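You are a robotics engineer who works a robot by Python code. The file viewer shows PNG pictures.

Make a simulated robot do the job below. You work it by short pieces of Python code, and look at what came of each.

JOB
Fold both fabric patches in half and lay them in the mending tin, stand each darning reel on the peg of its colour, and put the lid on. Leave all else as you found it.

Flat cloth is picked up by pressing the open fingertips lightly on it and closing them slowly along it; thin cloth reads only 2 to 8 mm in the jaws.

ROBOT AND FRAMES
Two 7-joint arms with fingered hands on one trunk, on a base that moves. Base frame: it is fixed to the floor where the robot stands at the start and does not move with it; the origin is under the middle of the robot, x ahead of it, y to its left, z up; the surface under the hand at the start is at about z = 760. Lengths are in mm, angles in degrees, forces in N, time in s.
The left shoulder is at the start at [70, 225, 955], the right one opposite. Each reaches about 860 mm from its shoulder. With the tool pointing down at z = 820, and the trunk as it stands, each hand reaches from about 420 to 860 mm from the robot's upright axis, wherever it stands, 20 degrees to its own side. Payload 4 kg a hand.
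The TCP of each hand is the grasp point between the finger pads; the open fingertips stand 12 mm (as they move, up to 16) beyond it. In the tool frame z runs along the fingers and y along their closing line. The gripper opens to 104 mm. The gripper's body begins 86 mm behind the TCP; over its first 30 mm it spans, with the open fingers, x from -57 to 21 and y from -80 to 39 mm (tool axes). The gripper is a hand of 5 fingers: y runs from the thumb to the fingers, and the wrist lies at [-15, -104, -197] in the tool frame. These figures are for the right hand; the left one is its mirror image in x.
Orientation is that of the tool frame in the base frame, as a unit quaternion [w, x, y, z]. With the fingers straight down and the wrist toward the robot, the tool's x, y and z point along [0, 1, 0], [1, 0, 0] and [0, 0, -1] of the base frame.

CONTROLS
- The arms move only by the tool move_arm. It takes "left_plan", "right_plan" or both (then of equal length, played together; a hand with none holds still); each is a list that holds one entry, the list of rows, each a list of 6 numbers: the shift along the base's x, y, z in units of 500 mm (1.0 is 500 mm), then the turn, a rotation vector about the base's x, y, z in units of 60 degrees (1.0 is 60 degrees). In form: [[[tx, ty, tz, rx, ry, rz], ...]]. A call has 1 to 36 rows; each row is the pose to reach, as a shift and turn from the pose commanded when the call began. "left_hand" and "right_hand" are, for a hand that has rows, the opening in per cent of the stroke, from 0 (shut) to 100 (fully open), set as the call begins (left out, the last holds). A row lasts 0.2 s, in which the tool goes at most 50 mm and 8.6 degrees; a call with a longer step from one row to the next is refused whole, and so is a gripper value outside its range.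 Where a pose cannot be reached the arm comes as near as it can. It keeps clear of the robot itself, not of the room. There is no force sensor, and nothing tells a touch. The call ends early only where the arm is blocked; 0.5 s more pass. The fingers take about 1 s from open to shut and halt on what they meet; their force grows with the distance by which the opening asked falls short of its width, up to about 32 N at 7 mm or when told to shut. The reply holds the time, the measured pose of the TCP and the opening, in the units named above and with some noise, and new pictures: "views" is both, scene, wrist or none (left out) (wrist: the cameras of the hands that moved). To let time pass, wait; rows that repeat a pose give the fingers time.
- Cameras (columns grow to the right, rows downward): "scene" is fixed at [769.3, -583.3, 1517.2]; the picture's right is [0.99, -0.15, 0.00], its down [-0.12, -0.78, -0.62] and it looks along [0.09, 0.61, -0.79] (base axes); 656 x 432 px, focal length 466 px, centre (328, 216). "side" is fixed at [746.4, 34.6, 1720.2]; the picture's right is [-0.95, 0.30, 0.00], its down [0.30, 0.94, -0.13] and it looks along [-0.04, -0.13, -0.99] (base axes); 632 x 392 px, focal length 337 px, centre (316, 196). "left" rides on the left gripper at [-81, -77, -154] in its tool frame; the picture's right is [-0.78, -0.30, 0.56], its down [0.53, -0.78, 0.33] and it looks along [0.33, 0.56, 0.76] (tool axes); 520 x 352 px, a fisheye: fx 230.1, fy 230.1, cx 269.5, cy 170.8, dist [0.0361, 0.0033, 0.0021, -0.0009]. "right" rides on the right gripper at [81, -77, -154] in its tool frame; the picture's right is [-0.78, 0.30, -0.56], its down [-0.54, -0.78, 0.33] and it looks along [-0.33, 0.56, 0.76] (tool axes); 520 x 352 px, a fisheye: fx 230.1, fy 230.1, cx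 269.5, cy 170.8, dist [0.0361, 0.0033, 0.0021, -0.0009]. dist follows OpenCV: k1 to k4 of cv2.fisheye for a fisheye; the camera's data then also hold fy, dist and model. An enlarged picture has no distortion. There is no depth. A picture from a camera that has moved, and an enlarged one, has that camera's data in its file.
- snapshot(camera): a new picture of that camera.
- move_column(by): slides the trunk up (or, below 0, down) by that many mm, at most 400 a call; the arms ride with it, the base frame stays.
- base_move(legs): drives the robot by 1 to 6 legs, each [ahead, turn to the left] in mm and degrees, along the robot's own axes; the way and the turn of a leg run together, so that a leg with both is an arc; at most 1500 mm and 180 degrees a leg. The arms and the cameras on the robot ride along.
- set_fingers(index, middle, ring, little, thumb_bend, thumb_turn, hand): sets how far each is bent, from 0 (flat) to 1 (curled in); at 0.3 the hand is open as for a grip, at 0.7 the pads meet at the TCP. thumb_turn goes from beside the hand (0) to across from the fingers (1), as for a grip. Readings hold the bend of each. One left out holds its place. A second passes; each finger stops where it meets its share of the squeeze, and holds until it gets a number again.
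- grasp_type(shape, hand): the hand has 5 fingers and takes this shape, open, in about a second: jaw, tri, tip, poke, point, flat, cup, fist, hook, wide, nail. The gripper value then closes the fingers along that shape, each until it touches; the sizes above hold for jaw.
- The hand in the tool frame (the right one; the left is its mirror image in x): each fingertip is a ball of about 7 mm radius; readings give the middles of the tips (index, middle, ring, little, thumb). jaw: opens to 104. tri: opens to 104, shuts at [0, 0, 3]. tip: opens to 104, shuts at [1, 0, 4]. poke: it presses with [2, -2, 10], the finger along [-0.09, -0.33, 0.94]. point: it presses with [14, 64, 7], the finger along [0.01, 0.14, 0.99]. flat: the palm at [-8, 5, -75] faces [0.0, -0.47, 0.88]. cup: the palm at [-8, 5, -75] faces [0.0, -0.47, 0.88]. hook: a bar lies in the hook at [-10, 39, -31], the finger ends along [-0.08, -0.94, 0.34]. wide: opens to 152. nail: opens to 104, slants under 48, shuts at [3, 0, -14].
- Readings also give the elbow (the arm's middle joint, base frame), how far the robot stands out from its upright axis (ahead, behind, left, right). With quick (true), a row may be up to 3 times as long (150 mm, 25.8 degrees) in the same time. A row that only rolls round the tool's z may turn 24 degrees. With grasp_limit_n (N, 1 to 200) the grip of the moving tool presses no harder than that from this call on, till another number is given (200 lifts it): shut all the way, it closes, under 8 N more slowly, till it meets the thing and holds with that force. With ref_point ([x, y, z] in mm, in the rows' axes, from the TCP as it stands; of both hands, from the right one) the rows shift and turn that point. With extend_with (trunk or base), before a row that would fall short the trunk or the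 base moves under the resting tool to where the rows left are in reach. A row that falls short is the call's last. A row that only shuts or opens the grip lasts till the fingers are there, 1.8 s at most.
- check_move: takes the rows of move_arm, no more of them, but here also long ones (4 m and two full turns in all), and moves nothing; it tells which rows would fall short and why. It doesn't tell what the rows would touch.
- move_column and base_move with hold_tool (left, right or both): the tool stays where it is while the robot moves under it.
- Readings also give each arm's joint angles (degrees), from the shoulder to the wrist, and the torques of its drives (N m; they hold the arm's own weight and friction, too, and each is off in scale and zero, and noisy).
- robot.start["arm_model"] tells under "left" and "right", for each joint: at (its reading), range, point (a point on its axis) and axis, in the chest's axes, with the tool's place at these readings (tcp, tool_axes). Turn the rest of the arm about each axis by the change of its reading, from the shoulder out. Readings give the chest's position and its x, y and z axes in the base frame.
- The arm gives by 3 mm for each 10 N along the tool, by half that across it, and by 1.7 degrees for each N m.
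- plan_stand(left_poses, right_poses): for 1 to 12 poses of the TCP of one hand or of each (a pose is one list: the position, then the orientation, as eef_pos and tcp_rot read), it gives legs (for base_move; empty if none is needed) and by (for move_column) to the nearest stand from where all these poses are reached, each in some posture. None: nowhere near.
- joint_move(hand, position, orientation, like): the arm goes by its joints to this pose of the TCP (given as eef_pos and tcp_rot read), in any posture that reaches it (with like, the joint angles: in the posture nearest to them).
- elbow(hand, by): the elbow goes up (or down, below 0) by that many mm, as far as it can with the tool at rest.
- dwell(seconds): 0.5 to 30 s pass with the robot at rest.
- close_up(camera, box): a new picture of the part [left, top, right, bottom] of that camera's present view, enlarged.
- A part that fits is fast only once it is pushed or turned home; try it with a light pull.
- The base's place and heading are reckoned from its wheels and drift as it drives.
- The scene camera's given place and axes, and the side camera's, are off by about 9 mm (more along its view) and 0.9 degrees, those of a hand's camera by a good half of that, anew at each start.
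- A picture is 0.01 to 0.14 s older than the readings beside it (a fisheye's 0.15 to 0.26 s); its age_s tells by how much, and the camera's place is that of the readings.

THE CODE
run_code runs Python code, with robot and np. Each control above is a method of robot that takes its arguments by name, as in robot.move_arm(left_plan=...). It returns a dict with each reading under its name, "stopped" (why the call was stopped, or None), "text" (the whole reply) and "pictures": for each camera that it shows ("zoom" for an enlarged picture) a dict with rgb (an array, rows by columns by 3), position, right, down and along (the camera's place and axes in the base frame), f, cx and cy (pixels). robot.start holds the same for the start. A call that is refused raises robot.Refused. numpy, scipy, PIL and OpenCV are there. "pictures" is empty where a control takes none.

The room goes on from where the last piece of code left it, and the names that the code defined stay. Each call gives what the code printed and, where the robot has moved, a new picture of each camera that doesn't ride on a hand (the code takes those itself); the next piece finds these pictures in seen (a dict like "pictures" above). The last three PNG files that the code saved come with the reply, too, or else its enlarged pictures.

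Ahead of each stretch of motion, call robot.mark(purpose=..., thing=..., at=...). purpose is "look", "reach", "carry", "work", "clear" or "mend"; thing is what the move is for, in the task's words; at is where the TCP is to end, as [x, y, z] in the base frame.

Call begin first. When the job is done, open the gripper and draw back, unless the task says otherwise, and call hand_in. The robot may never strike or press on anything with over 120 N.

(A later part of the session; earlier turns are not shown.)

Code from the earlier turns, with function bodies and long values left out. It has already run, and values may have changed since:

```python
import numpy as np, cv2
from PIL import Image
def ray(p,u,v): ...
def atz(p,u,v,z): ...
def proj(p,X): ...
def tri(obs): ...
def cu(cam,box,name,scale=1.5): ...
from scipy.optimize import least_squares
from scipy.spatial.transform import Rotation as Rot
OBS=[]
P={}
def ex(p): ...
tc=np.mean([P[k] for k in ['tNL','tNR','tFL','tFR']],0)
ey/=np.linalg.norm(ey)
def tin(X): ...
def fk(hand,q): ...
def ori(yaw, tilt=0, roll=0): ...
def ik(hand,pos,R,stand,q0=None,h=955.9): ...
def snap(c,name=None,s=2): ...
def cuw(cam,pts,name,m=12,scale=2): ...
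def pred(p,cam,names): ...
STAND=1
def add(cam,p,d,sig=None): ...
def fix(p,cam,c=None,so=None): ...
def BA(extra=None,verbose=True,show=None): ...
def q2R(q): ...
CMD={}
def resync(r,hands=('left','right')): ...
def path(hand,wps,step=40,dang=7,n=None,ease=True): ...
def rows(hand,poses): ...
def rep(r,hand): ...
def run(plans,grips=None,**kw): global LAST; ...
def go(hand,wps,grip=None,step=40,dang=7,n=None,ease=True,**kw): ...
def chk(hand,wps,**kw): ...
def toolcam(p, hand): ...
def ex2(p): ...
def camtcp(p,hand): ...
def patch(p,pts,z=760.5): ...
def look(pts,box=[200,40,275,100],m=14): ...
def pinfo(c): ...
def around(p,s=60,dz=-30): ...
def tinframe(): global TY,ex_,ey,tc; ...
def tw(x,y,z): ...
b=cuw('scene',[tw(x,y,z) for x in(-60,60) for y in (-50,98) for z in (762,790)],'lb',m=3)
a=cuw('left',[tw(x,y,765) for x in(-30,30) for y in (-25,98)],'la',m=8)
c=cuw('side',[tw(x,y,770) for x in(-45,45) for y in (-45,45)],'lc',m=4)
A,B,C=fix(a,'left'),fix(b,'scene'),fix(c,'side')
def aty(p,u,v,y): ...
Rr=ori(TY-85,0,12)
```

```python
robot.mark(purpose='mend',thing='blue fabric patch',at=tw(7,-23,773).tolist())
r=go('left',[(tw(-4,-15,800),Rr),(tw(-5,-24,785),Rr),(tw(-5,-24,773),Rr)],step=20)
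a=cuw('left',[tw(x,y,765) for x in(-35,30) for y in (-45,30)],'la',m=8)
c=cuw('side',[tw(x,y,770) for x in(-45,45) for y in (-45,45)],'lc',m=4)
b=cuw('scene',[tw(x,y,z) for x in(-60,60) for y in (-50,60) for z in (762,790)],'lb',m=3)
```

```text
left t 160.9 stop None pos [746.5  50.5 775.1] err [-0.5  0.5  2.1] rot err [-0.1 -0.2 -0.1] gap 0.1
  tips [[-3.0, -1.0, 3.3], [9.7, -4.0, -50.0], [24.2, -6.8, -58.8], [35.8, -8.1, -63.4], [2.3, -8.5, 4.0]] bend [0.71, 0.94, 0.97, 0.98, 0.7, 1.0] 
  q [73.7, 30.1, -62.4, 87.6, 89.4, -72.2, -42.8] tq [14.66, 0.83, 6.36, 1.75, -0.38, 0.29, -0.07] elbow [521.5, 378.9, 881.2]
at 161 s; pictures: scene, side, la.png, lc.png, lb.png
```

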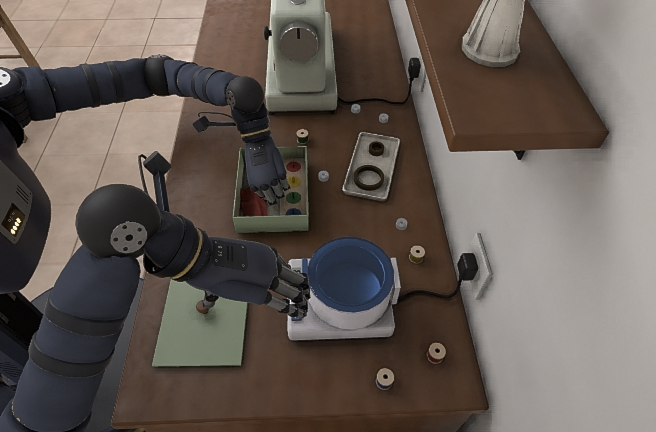

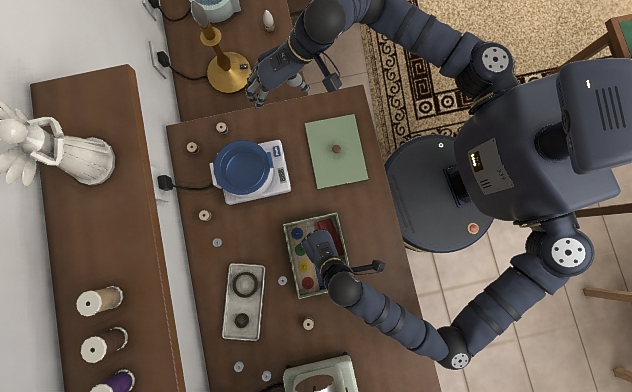

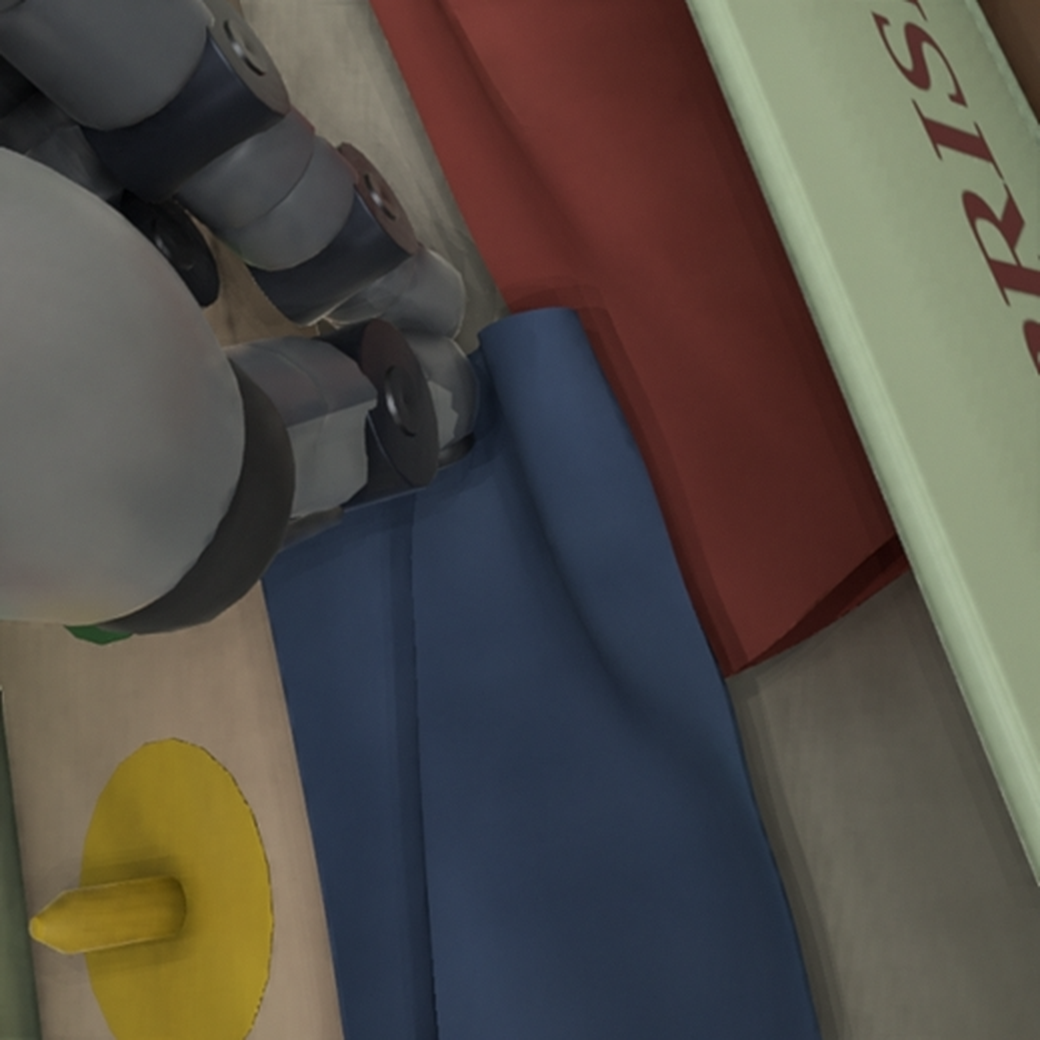

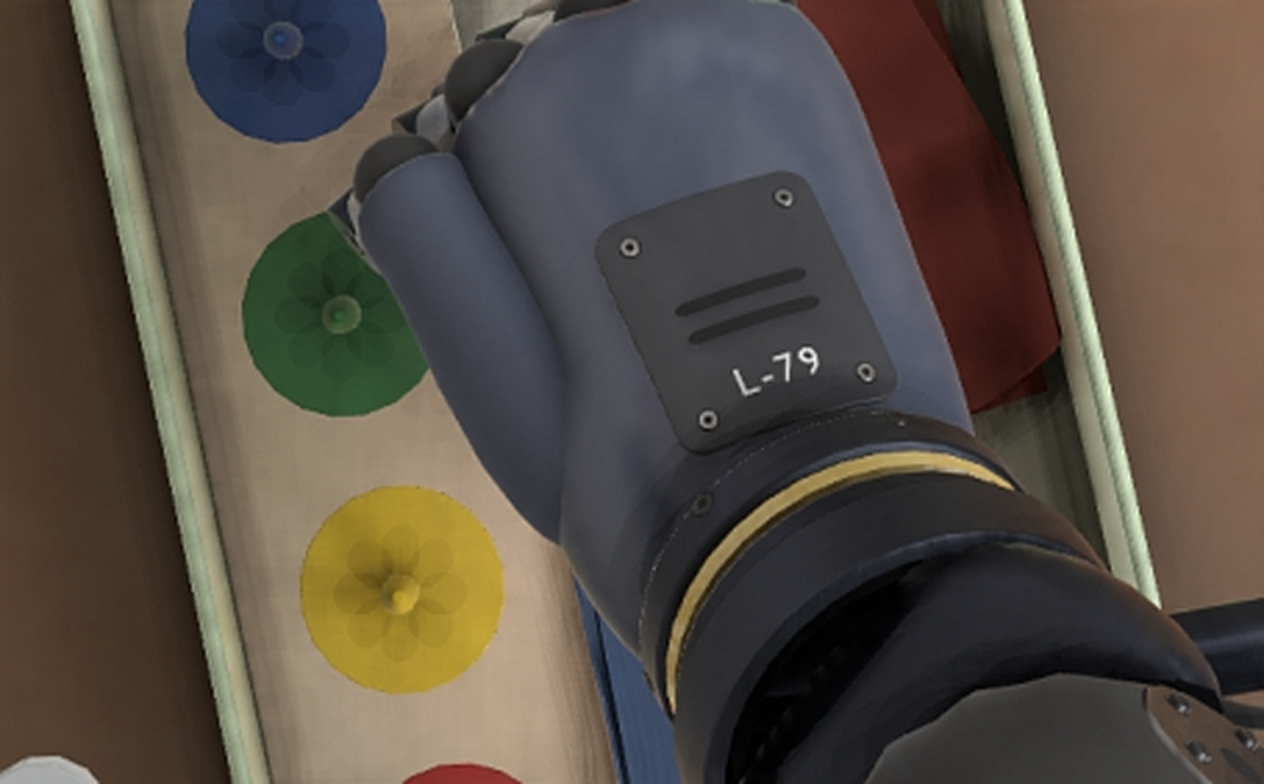

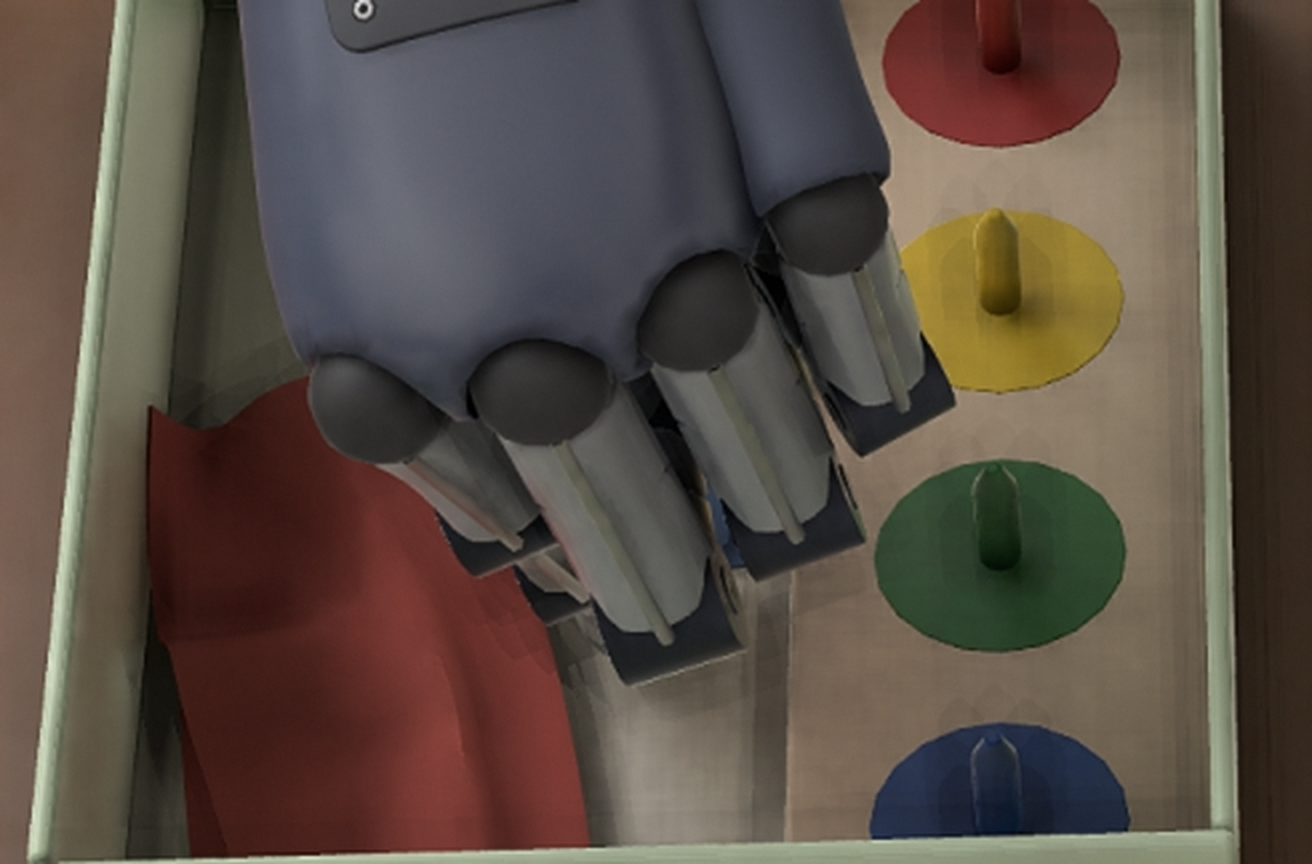

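```python
r=go('left',[(tw(7,-23,773),Rr)],step=4)
robot.mark(purpose='clear',thing='blue fabric patch',at=tw(0,10,845).tolist())
r=go('left',[(tw(6,-24,790),Rr),(tw(0,10,845),ori(TY-75,0,6))],step=25)
a=cuw('left',[tw(x,y,765) for x in(-35,30) for y in (-35,98)],'la',m=8)
c=cuw('side',[tw(x,y,770) for x in(-45,45) for y in (-45,45)],'lc',m=4)
b=cuw('scene',[tw(x,y,z) for x in(-60,60) for y in (-50,98) for z in (762,790)],'lb',m=3)
```

```text
left t 162.2 stop None pos [758.2  48.3 776.2] err [-0.9 -1.6  3.2] rot err [-0.1 -0.2 -0.1] gap 0.1
  tips [[-2.7, -0.8, 1.4], [8.6, -1.8, -58.8], [25.0, -5.7, -64.6], [37.6, -5.5, -70.0], [2.3, -8.5, 4.0]] bend [0.71, 1.0, 1.0, 1.0, 0.7, 1.0] 
  q [74.2, 28.7, -62.3, 84.4, 89.7, -72.5, -44.7] tq [15.13, 1.02, 6.52, 1.48, -0.55, 0.57, -0.13] elbow [526.2, 368.1, 879.5]
left t 163.5 stop None pos [755.8  83.6 845. ] err [0.6 0.2 0. ] rot err [ 0.2  0.  -0.3] gap 0.1
  tips [[-1.8, 2.0, 3.0], [9.2, -3.1, -53.7], [24.7, -6.0, -61.3], [36.2, -6.3, -66.1], [2.3, -8.5, 4.0]] bend [0.7, 0.98, 0.99, 1.0, 0.7, 1.0] 
  q [81.0, 31.3, -59.8, 83.2, 93.6, -79.8, -33.3] tq [17.25, 0.58, 8.38, 2.08, 0.19, 0.65, -0.01] elbow [526.0, 384.5, 921.5]
at 164 s; pictures: scene, side, la.png, lc.png, lb.png
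```

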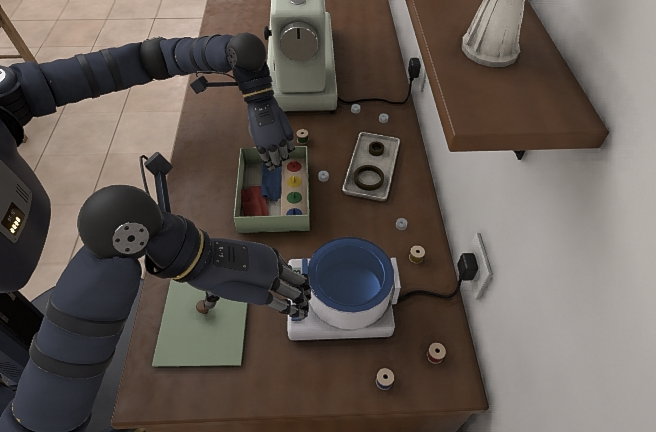

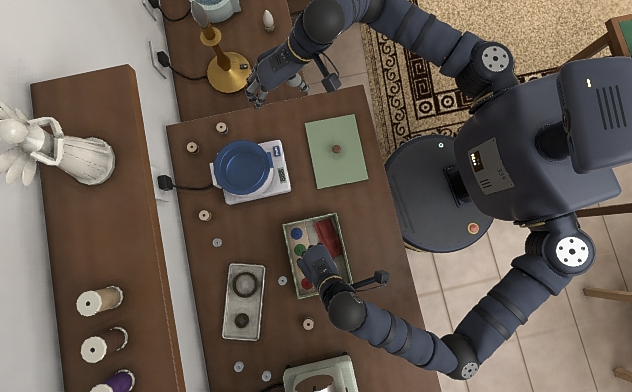

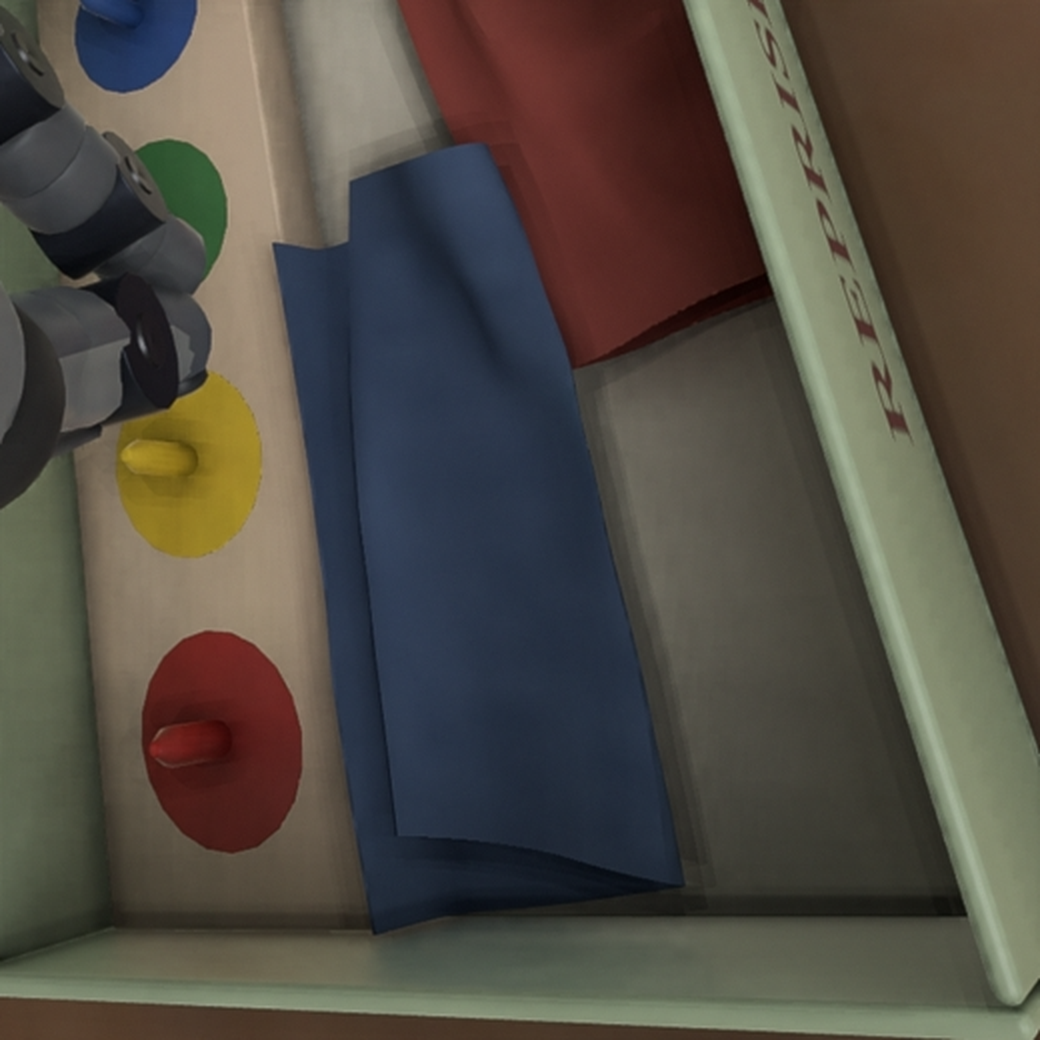

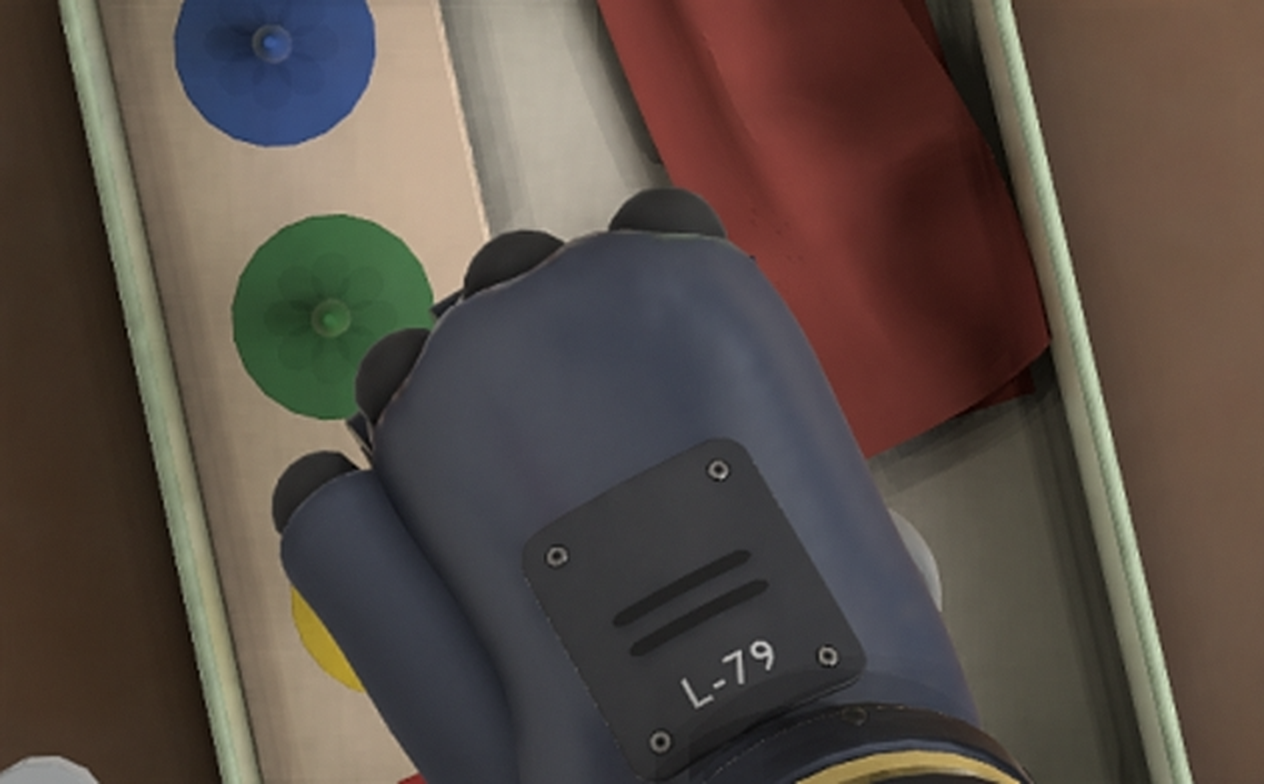

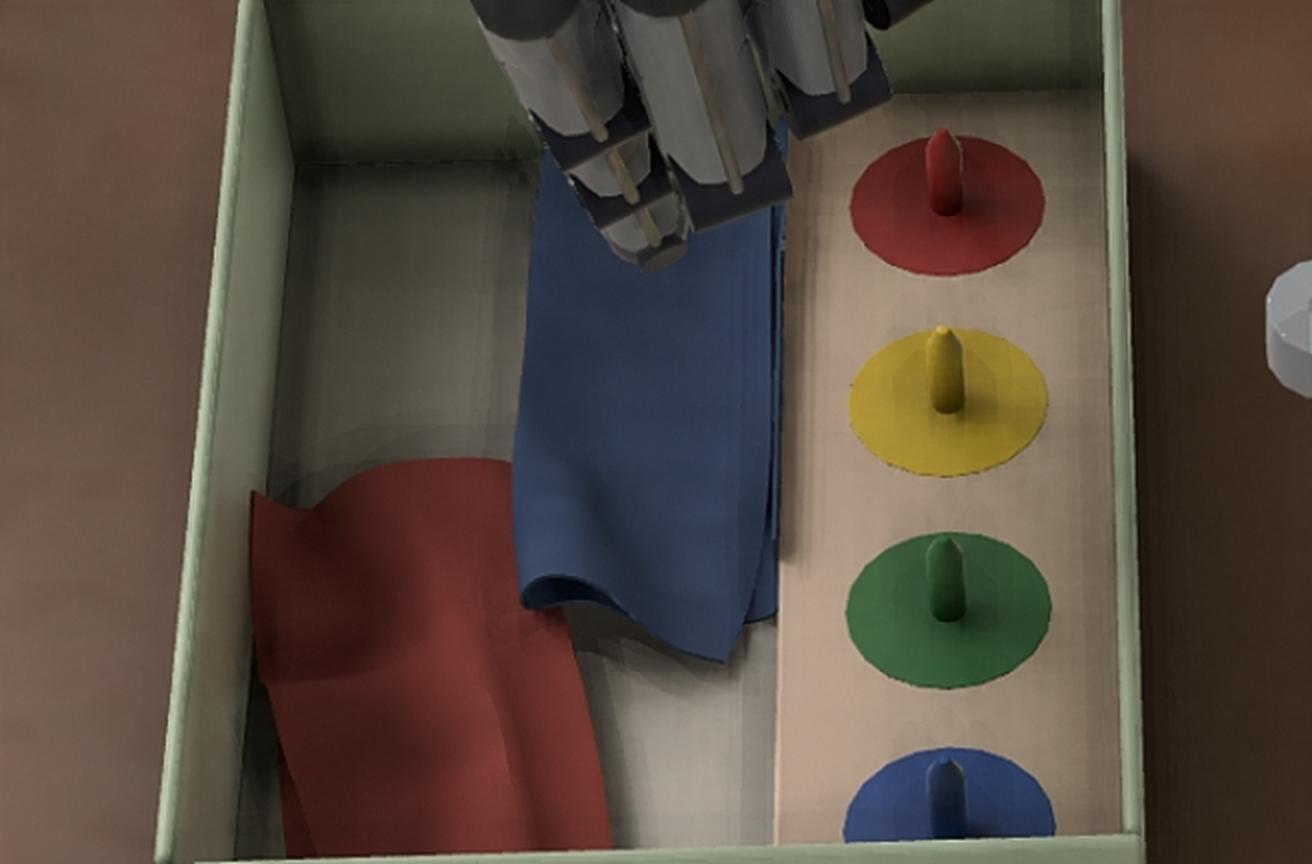

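```python
def cua(cam,box,name,scale=2,n=6):
    ps=[cu(cam,box,name,scale) for i in range(n if cam in('left','right') else 1)]
    p=dict(ps[-1]);p['position']=np.mean([q['position'] for q in ps],0)
    R=np.mean([np.array([q['right'],q['down'],q['along']]).T for q in ps],0);U,_,Vt=np.linalg.svd(R);R=U@Vt
    p['right'],p['down'],p['along']=R.T;p['stand']=STAND
    p['sd']=np.std([q['position'] for q in ps],0)
    im=np.mean([q['rgb'] for q in ps],0).round().astype(np.uint8);p['rgb']=im;Image.fromarray(im).save(name+'.png')
    return p
def cuwa(cam,pts,name,m=8,scale=2,n=6):
    p=fix(snap(cam),cam)
    uv=np.array([proj(p,x) for x in pts]);H,W=p['rgb'].shape[:2]
    b=[max(0,uv[:,0].min()-m),max(0,uv[:,1].min()-m),min(W,uv[:,0].max()+m),min(H,uv[:,1].max()+m)]
    return cua(cam,[int(round(x)) for x in b],name,scale,n)
g=P['rG'];Rg=ori(0)
hov=np.array([g[0],g[1],822.])
robot.mark(purpose='reach',thing='green darning reel',at=[g[0],g[1],782])
r=go('left',[([795,165,858],ori(-40,0,3)),([g[0]-2,g[1]-4,842],ori(-4)),(hov,Rg)],grip=46,step=40,dang=8,grasp_limit_n=10)
a=cuwa('left',around(g,30,-12)+[hov],'la',m=14);print(a['sd'],camtcp(a,'left')[0]);pred(a,'left',['rG'])
b=cuwa('scene',around(g,40,-12)+[hov],'lb');pred(b,'scene',['rG'])
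```

```text
left t 166.9 stop None pos [836.5 241.2 821.2] err [ 0.4  0.  -0.8] rot err [-0.1  0.1 -0.2] gap 46.0
  tips [[0.4, 30.4, 3.8], [8.3, -3.6, -46.3], [25.0, -6.9, -55.5], [36.9, -8.0, -63.0], [0.3, -31.7, 2.1]] bend [0.51, 0.93, 0.95, 0.96, 0.52, 1.0] 
  q [81.5, 41.8, -65.9, 84.5, 58.5, -78.6, 38.7] tq [17.25, 0.79, 8.47, 2.37, -0.62, 0.41, -0.02] elbow [493.3, 431.5, 931.4]
[0. 0. 0.] [839.2 240.7 821.7]
{'rG': [410.0, 459.0]}
{'rG': [644.0, 387.0]}
at 167 s; pictures: scene, side, la.png, lb.png
```

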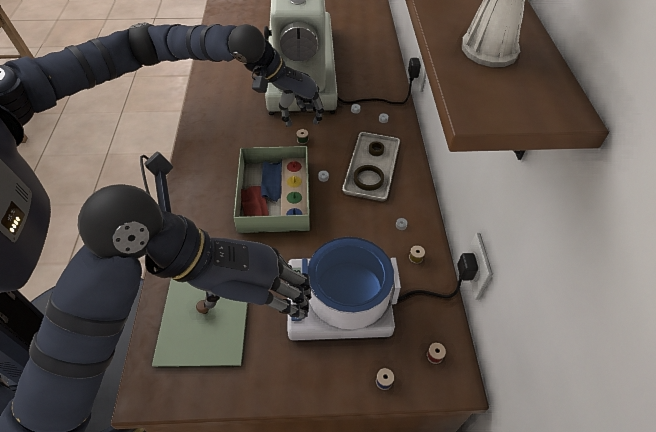

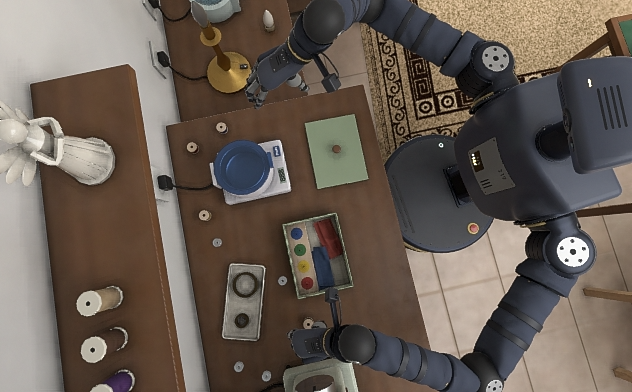

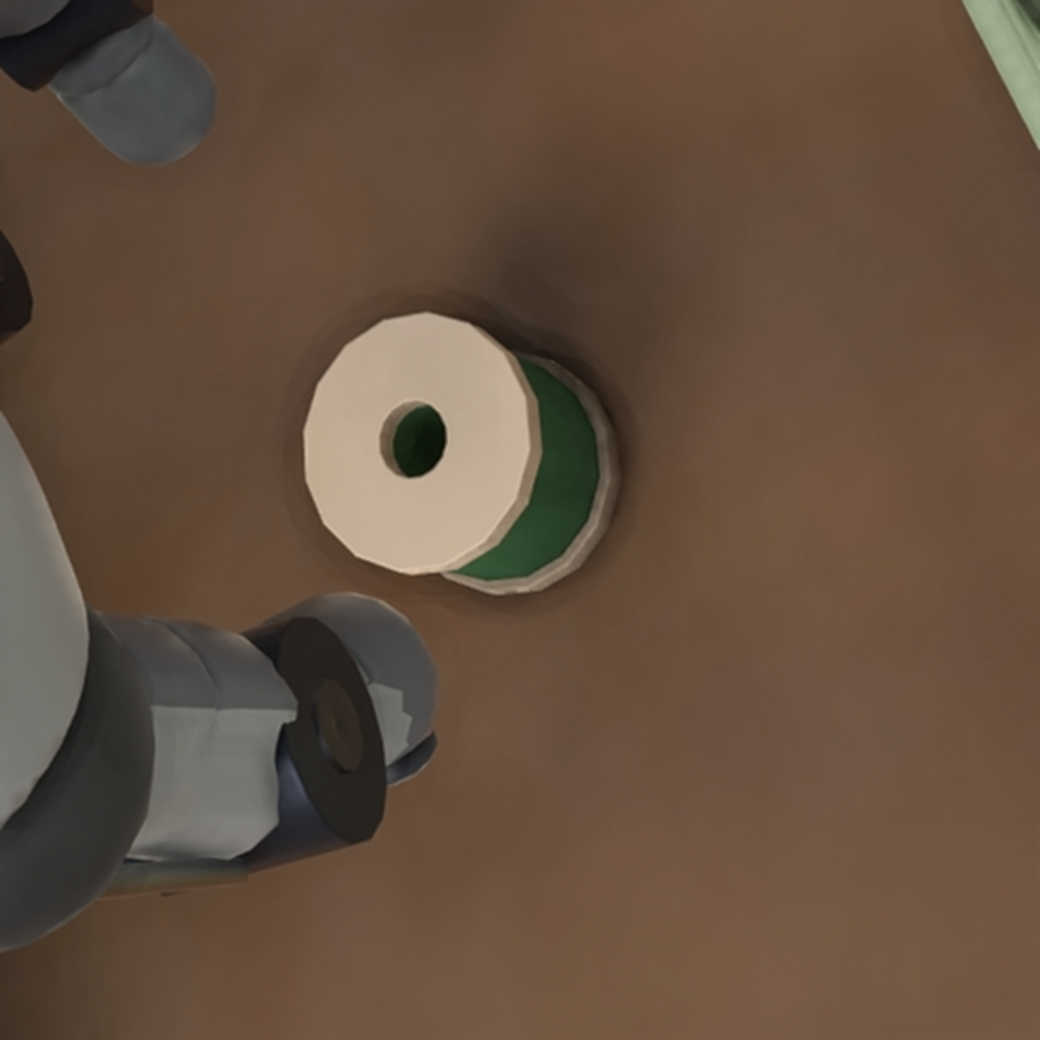

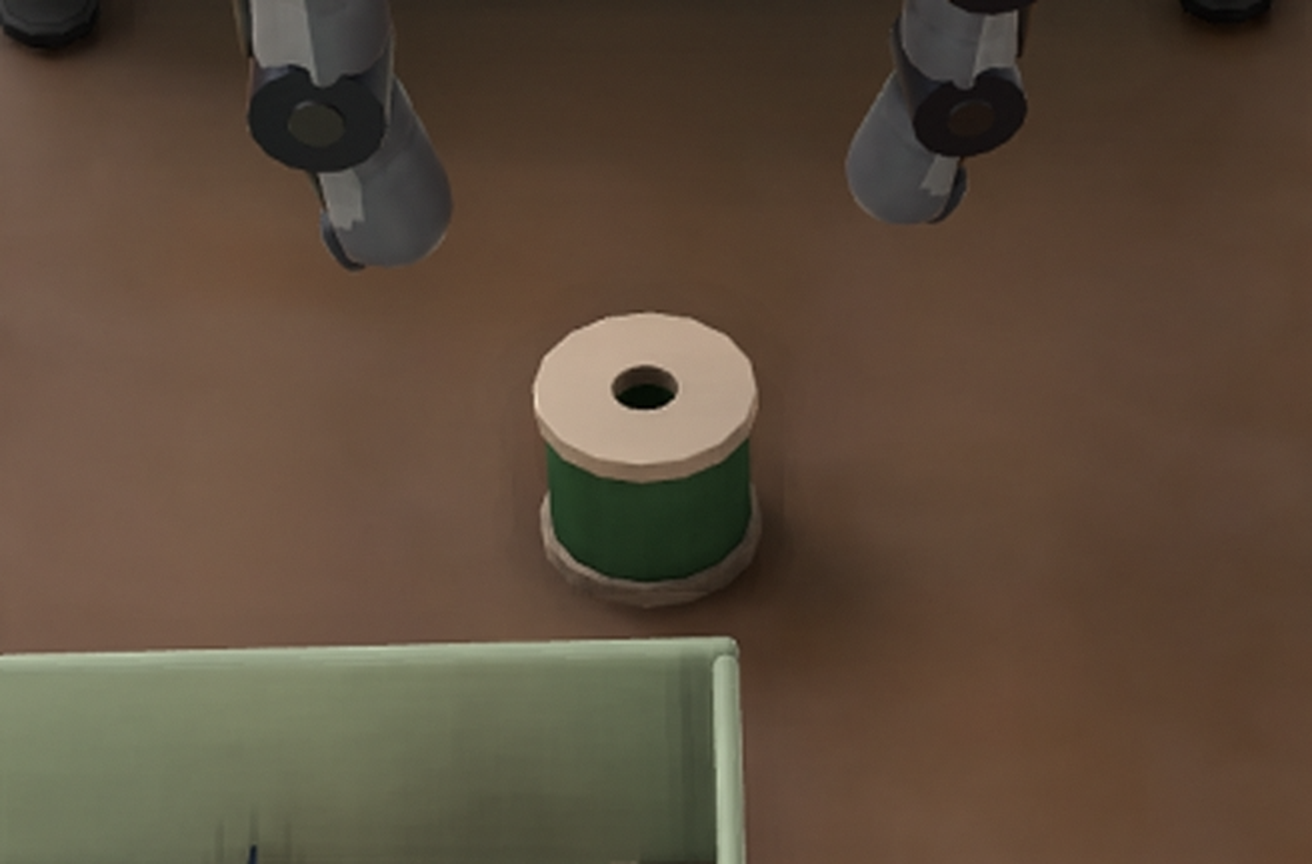

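```python
RT={'left':np.array([[-0.7758,0.5356,0.3336],[-0.2975,-0.7766,0.5554],[0.5565,0.3316,0.7618]]),
    'right':np.array([[-0.7758,-0.5356,-0.3336],[0.2975,-0.7766,0.5554],[-0.5565,0.3316,0.7618]])}
for h in RT:
    U,_,Vt=np.linalg.svd(RT[h]);RT[h]=U@Vt
PT={'left':np.array([-81,-77.5,-154.5]),'right':np.array([81,-77.5,-154.5])}
def rig(p,hand,pose=None):
    t,R=CMD[hand] if pose is None else pose
    q=dict(p);q['position']=t+R@PT[hand];q['right'],q['down'],q['along']=(R@RT[hand]).T;q['stand']=STAND
    return q
def intool(p,hand): return fix(rig(p,hand,(np.zeros(3),np.eye(3))),hand)
ar=rig(a,'left');pred(ar,'left',['rG'])
print('reel by cmd pose',atz(fix(ar,'left'),413,439,784.6),'by reading',atz(fix(a,'left'),413,439,784.6),'scene',atz(fix(b,'scene'),645,387,784.6))
T=intool(a,'left')
print('tips proj',proj(T,np.array([0.4,30.4,3.8])),proj(T,np.array([0.3,-31.7,2.1])),T['f'])
Bq=fix(b,'scene')
for t in ([0.4,30.4,3.8],[0.3,-31.7,2.1]): print(proj(Bq,CMD['left'][0]+CMD['left'][1]@t))
print('tri index',CMD['left'][1].T@(tri([(fix(ar,'left'),152,100),(Bq,902,167)])[0]-CMD['left'][0]),'thumb',CMD['left'][1].T@(tri([(fix(ar,'left'),352,678),(Bq,389,202)])[0]-CMD['left'][0]))
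print('tri reel',tri([(fix(ar,'left'),413,439),(Bq,645,387)]))
```

```text
{'rG': [405.0, 430.0]}
reel by cmd pose [834.8 240.7 784.6] by reading [837.8 240.  784.6] scene [836.2 241.2 784.6]
tips proj [145.2 112.7] [332.5 693.9] 2021.6
[882.6 156.7]
[375.7 187.4]
tri index [ 0.2 32.7  5.7] thumb [ -1.1 -30.5   3.6]
tri reel (array([835.7, 241.4, 783.9]), [0.7, 0.7])
at 167 s; pictures: none, as the robot has not moved
```

```python
gp=np.array([835.4,241.2,781.5])
r=go('left',[(gp,Rg)],step=18)
r=run({'left':[CMD['left']]},{'left':0},grasp_limit_n=10)
a=cuwa('left',around(g,22,-8),'la',m=12,n=1)
b=cuwa('scene',around(g,40,-12)+[hov],'lb');pred(b,'scene',['rG']);pred(rig(a,'left'),'left',['rG'])
```

```text
left t 168.0 stop None pos [836.1 242.1 780.7] err [ 0.7  0.9 -0.8] rot err [ 0.1  0.1 -0.2] gap 46.0
  tips [[0.4, 30.4, 3.8], [8.3, -3.6, -46.3], [25.0, -6.9, -55.5], [36.9, -8.0, -63.0], [0.3, -31.7, 2.1]] bend [0.51, 0.93, 0.95, 0.96, 0.52, 1.0] 
  q [78.8, 43.1, -68.7, 85.8, 57.1, -74.2, 40.6] tq [17.01, 1.17, 8.71, 2.03, -0.54, 0.5, -0.06] elbow [487.3, 439.2, 912.3]
left t 169.7 stop None pos [834.7 241.2 780.3] err [-0.7  0.  -1.2] rot err [ 0.1  0.1 -0.2] gap 21.7
  tips [[-0.6, 18.2, 3.6], [8.3, -3.0, -51.9], [24.1, -6.4, -60.3], [35.7, -8.1, -65.6], [-0.1, -18.2, 3.1]] bend [0.6, 0.96, 0.98, 0.99, 0.61, 1.0] 
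  q [78.8, 43.0, -68.7, 85.8, 57.0, -74.2, 40.6] tq [16.93, 1.42, 8.82, 2.11, -0.57, 0.45, -0.03] elbow [488.4, 436.7, 912.5]
{'rG': [644.0, 387.0]}
{'rG': [429.0, 461.0]}
at 170 s; pictures: scene, side, la.png, lb.png
```

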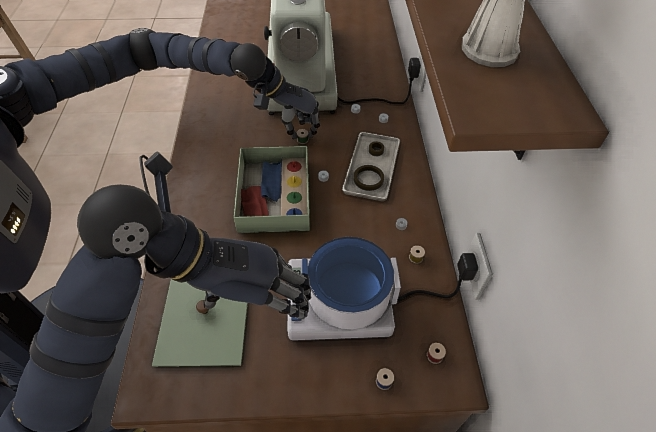

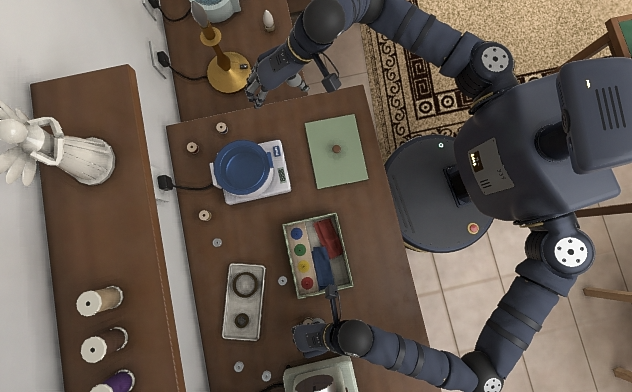

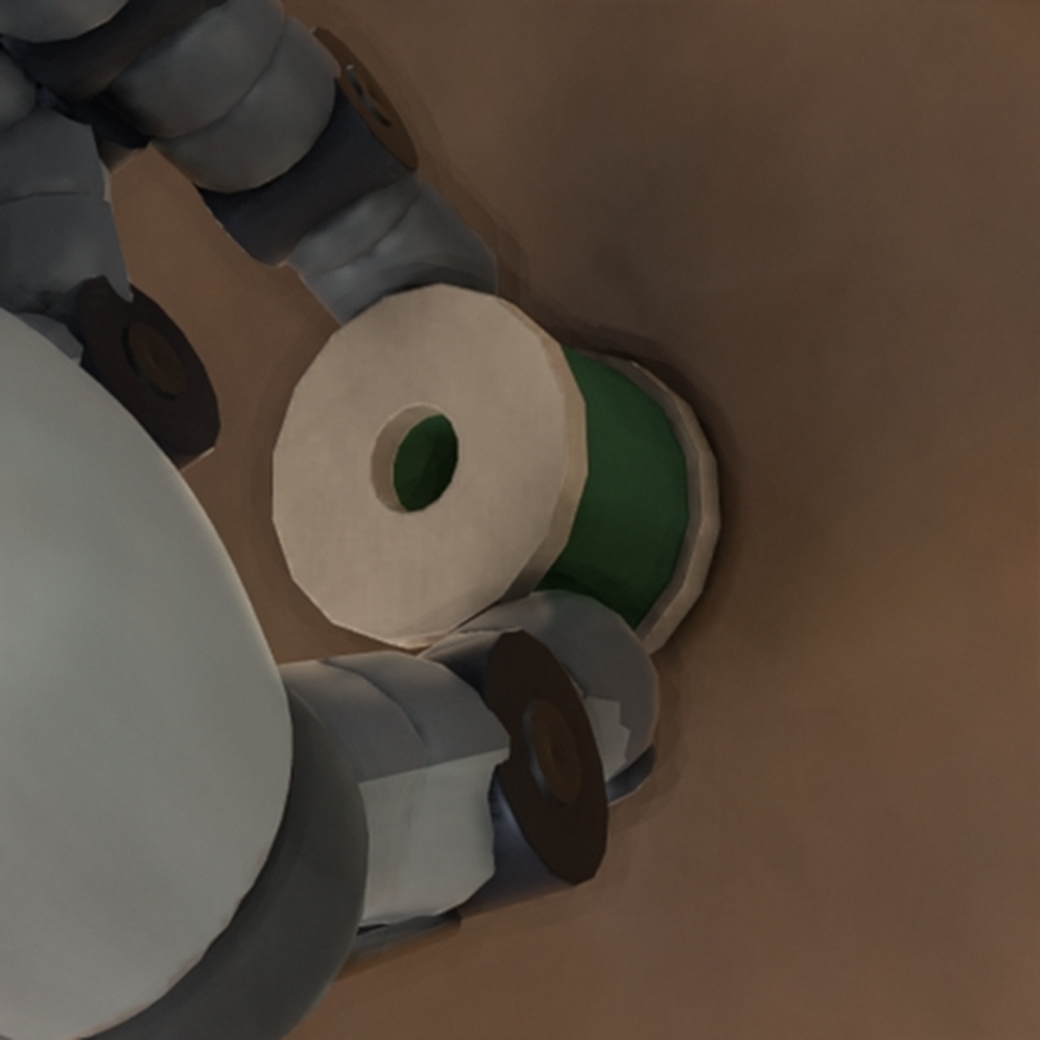

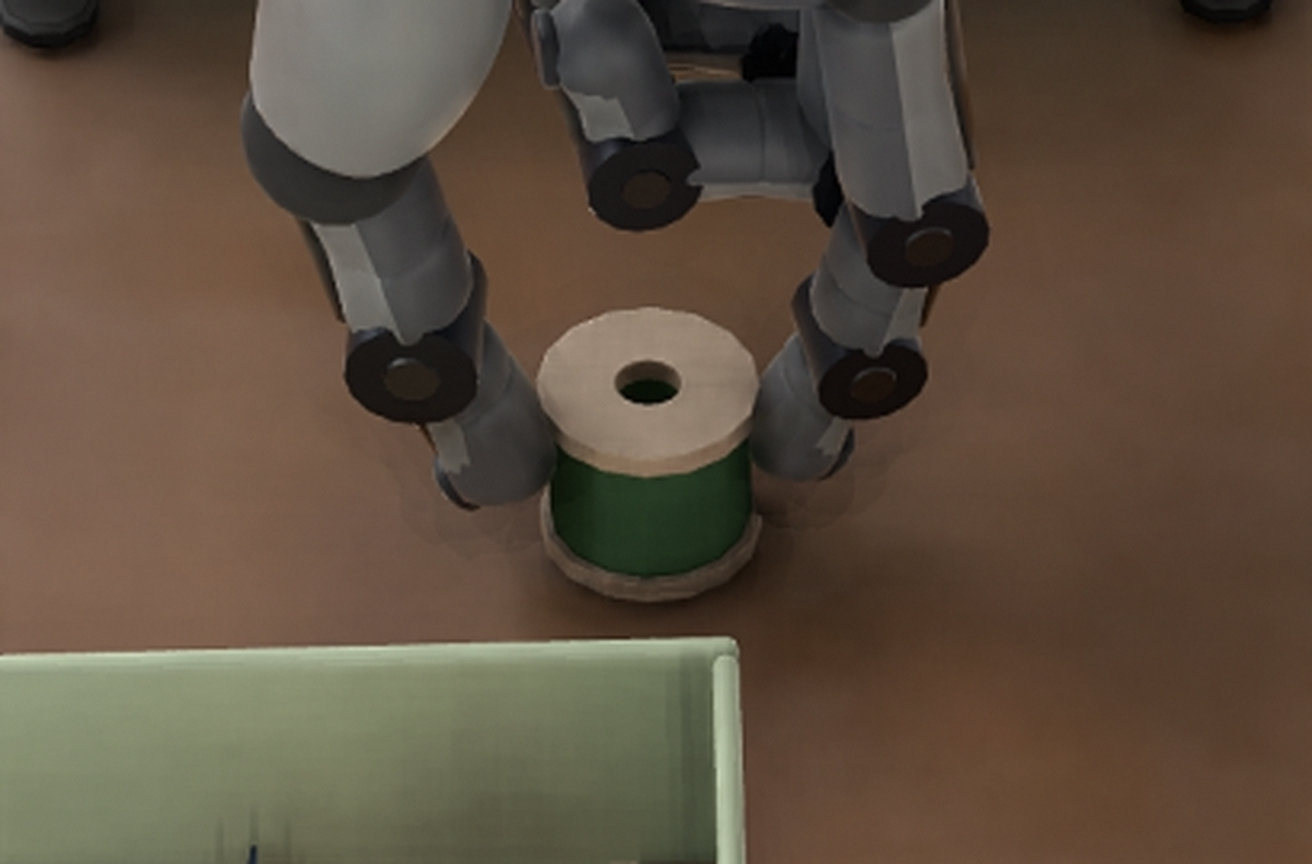

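```python
import cv2
REEL_L=a
def disc(p,cam,name,X=None,show=None,rad=13.9):
    q=fix(p,cam);X=P[name] if X is None else X
    # rectify to the plane of the bar top, 10 px per mm
    s=10;N=200;gx,gy=np.meshgrid(np.arange(-N,N+1)/s,np.arange(-N,N+1)/s)
    W=np.stack([X[0]+gx,X[1]+gy,np.full_like(gx,X[2])],-1)-q['position']
    u=(W@q['right'])/(W@q['along'])*q['f']+q['cx'];v=(W@q['down'])/(W@q['along'])*q['f']+q['cy']
    im=cv2.remap(p['rgb'],(u-.5).astype('f4'),(v-.5).astype('f4'),cv2.INTER_LINEAR).astype(float)
    ch=im/(im.sum(-1,keepdims=True)+1e-6)
    from scipy.ndimage import map_coordinates,gaussian_filter
    ch=gaussian_filter(ch,(1.5,1.5,0));c=np.zeros(2)
    for it,wd in enumerate((4.5,2.5,1.5)):
        pts=[]
        for th in np.radians(np.arange(0,360,4)):
            rr=np.arange(rad-wd,rad+wd,0.1);xs=(c[0]+rr*np.cos(th))*s+N;ys=(c[1]+rr*np.sin(th))*s+N
            pr=np.stack([map_coordinates(ch[...,k],[ys,xs],order=1,mode='nearest') for k in range(3)],-1)
            gd=np.linalg.norm(np.gradient(pr,axis=0),axis=1);i=gd.argmax()
            pts.append([c[0]+rr[i]*np.cos(th),c[1]+rr[i]*np.sin(th)])
        pts=np.array(pts)
        so=least_squares(lambda x:np.linalg.norm(pts-x[:2],axis=1)-x[2],[*c,rad],loss='cauchy',f_scale=.15);c=so.x[:2];rad=so.x[2]
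    inl=(np.abs(so.fun)<.3).mean()
    C=np.array([X[0]+c[0],X[1]+c[1],X[2]])
    return C,rad,inl,proj(q,C)
tb=[tw(x,y,z) for x in(-78,78) for y in (-102,102) for z in (762,812)]
bs=cuwa('scene',[tw(x,y,z) for x in(10,78) for y in (-102,102) for z in (778,812)],'lb',m=3)
cs=cuwa('side',tb,'lc',m=3)
for n in ['dR','dY','dG','dB']:
    for p,cam in((bs,'scene'),(cs,'side')):
        C,rad,inl,uv=disc(p,cam,n,rad=16);print(n,cam,np.round(C-P[n],2).tolist(),round(rad,2),round(inl,2),uv)
```

```text
dR scene [1.85, 0.09, 0.0] 16.65 0.97 [672.9 232.5]
dR side [1.67, 0.29, 0.0] 16.57 1.0 [539.5 621.2]
dY scene [1.97, 0.19, 0.0] 16.77 0.94 [673.9 380.3]
dY side [1.86, 0.39, 0.0] 16.7 0.96 [509.4 482.9]
dG scene [2.16, 0.18, 0.0] 16.62 1.0 [674.1 536. ]
dG side [2.13, 0.3, 0.0] 16.51 1.0 [480.3 346.6]
dB scene [2.13, 0.18, 0.0] 16.72 0.67 [674.6 701.5]
dB side [2.17, 0.45, 0.0] 16.46 1.0 [451.4 212. ]
at 170 s; pictures: lb.png, lc.png
```

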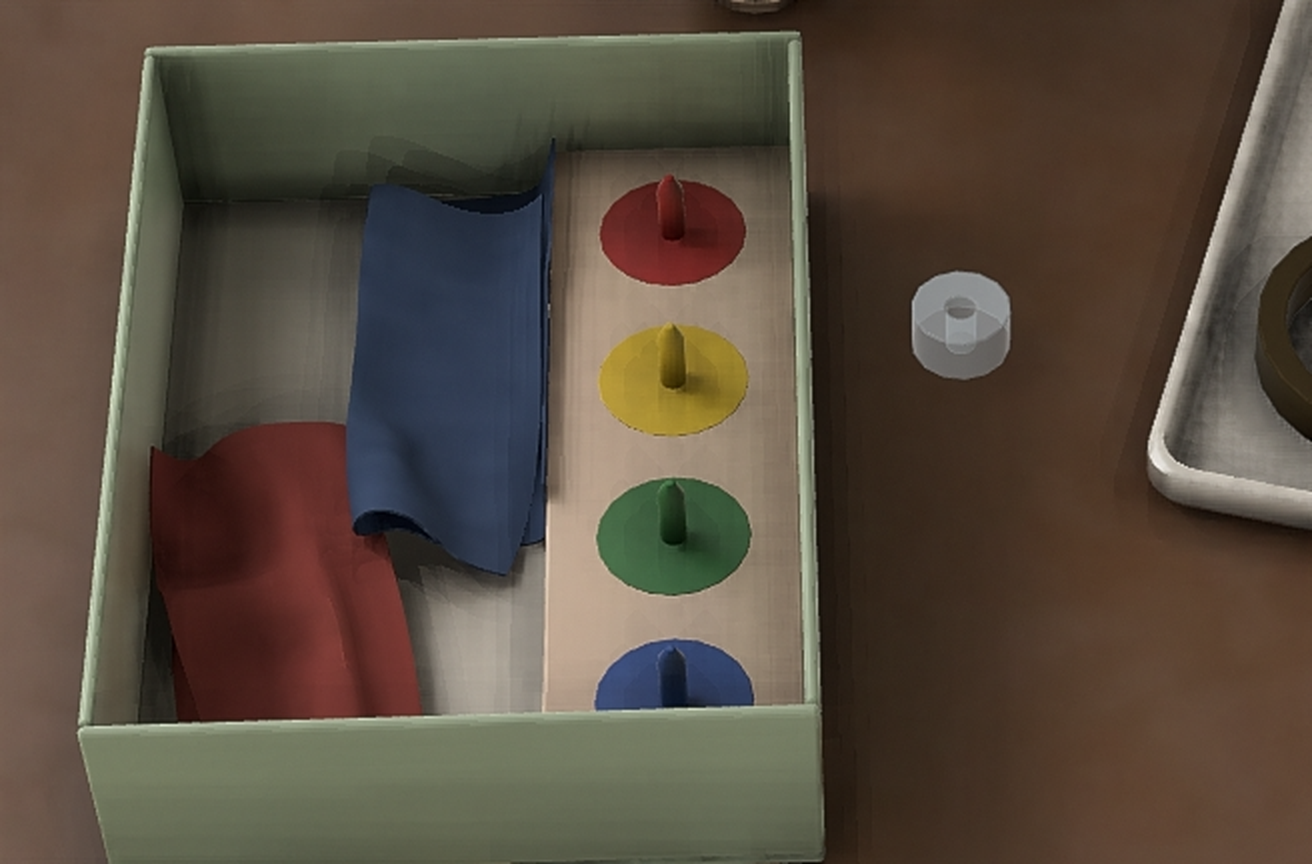

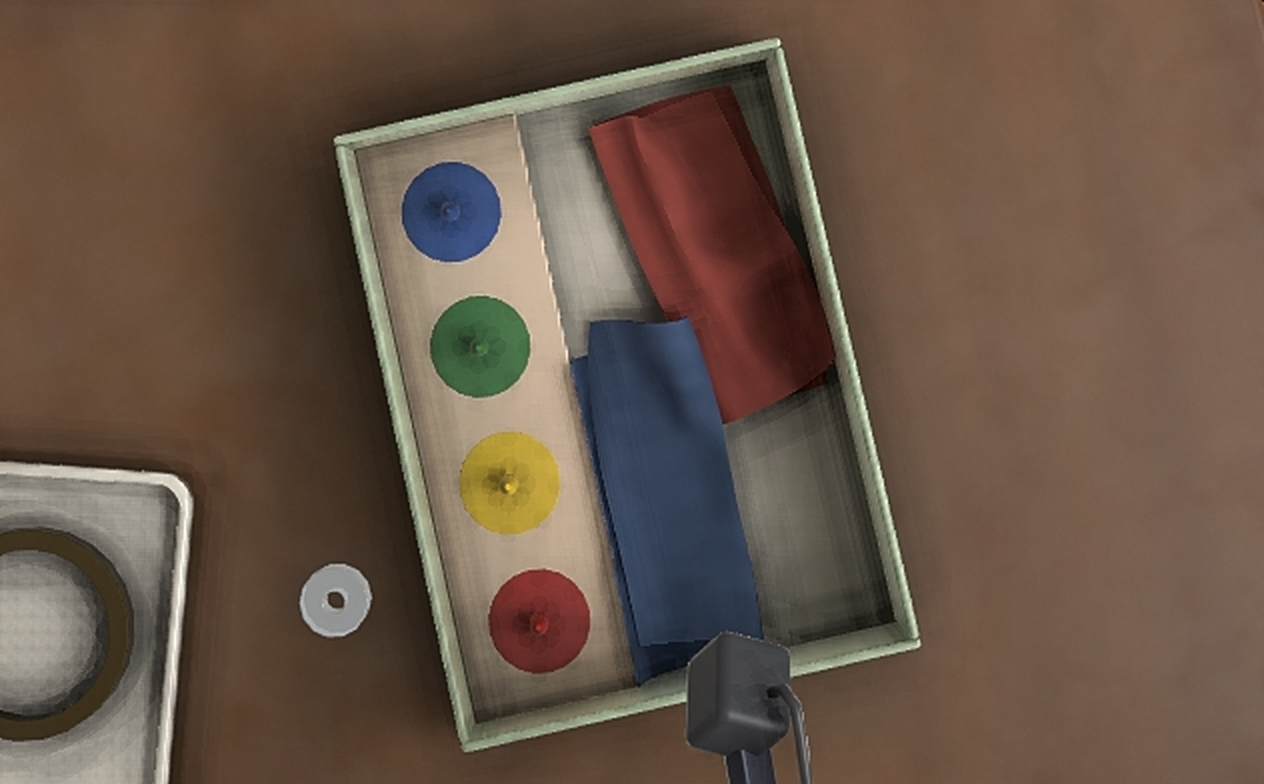

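```python
tn=['dR','dY','dG','dB','tFL','tFR','tNL','tNR','bFR','bNL','bNR']
for n in tn: P[n+'_old']=P[n].copy()
OBS[:]=[(o[0],o[1],o[2]+'_old' if o[2] in tn else o[2],*o[3:]) for o in OBS]
def shift_tin(dx,dy,dth):
    c=np.mean([P[k] for k in ['dR','dY','dG','dB']],0);Rz=Rot.from_euler('z',dth,degrees=True).as_matrix()
    for n in tn: P[n]=Rz@(P[n]-c)+c+[dx,dy,0]
    tinframe()
shift_tin(2.0,0.2,0.17);print(tc,TY,P['dG'])
T=intool(REEL_L,'left');top=atz(T,414,458,-3.6);print('reel top in tool',top)
off=np.array([0.9,0.8,0])
Rp=ori(TY-80)
hv=P['dG']-Rp@off;hv[2]=827.5
robot.mark(purpose='carry',thing='green darning reel',at=[hv[0],hv[1],801])
r=go('left',[([835,240,812],Rg),([828,222,850],ori(-10)),([806,110,860],ori(-55)),([hv[0]+1,hv[1]+5,846],ori(TY-77)),(hv,Rp)],step=38,dang=7.5)
a=cuwa('left',around(P['dG'],24,0)+around(hv,18,2),'la',m=6,n=1)
b=cuwa('scene',around(P['dG'],40,0)+[hv+[0,0,15]],'lb');pred(b,'scene',['dG']);pred(rig(a,'left'),'left',['dG'])
```

```text
[756.2  73.5 812.3] -5.19512370446453 [797.9  46.5 778.7]
reel top in tool [ 0.8  1.3 -3.6]
left t 173.2 stop None pos [797.7  48.4 827.5] err [0.8 1.2 0. ] rot err [-0.   0.2  0.2] gap 21.6
  tips [[-0.6, 18.2, 3.6], [7.9, -3.4, -59.0], [24.4, -4.1, -67.0], [36.6, -4.6, -71.6], [-0.1, -18.2, 3.1]] bend [0.6, 1.0, 1.0, 1.0, 0.61, 1.0] 
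  q [82.5, 17.7, -59.1, 59.3, 95.5, -84.7, -45.5] tq [19.43, 0.09, 7.18, 3.17, 0.38, 0.48, -0.04] elbow [557.2, 311.1, 921.4]
{'dG': [653.0, 466.0]}
{'dG': [602.0, 549.0]}
at 173 s; pictures: scene, side, la.png, lb.png
```

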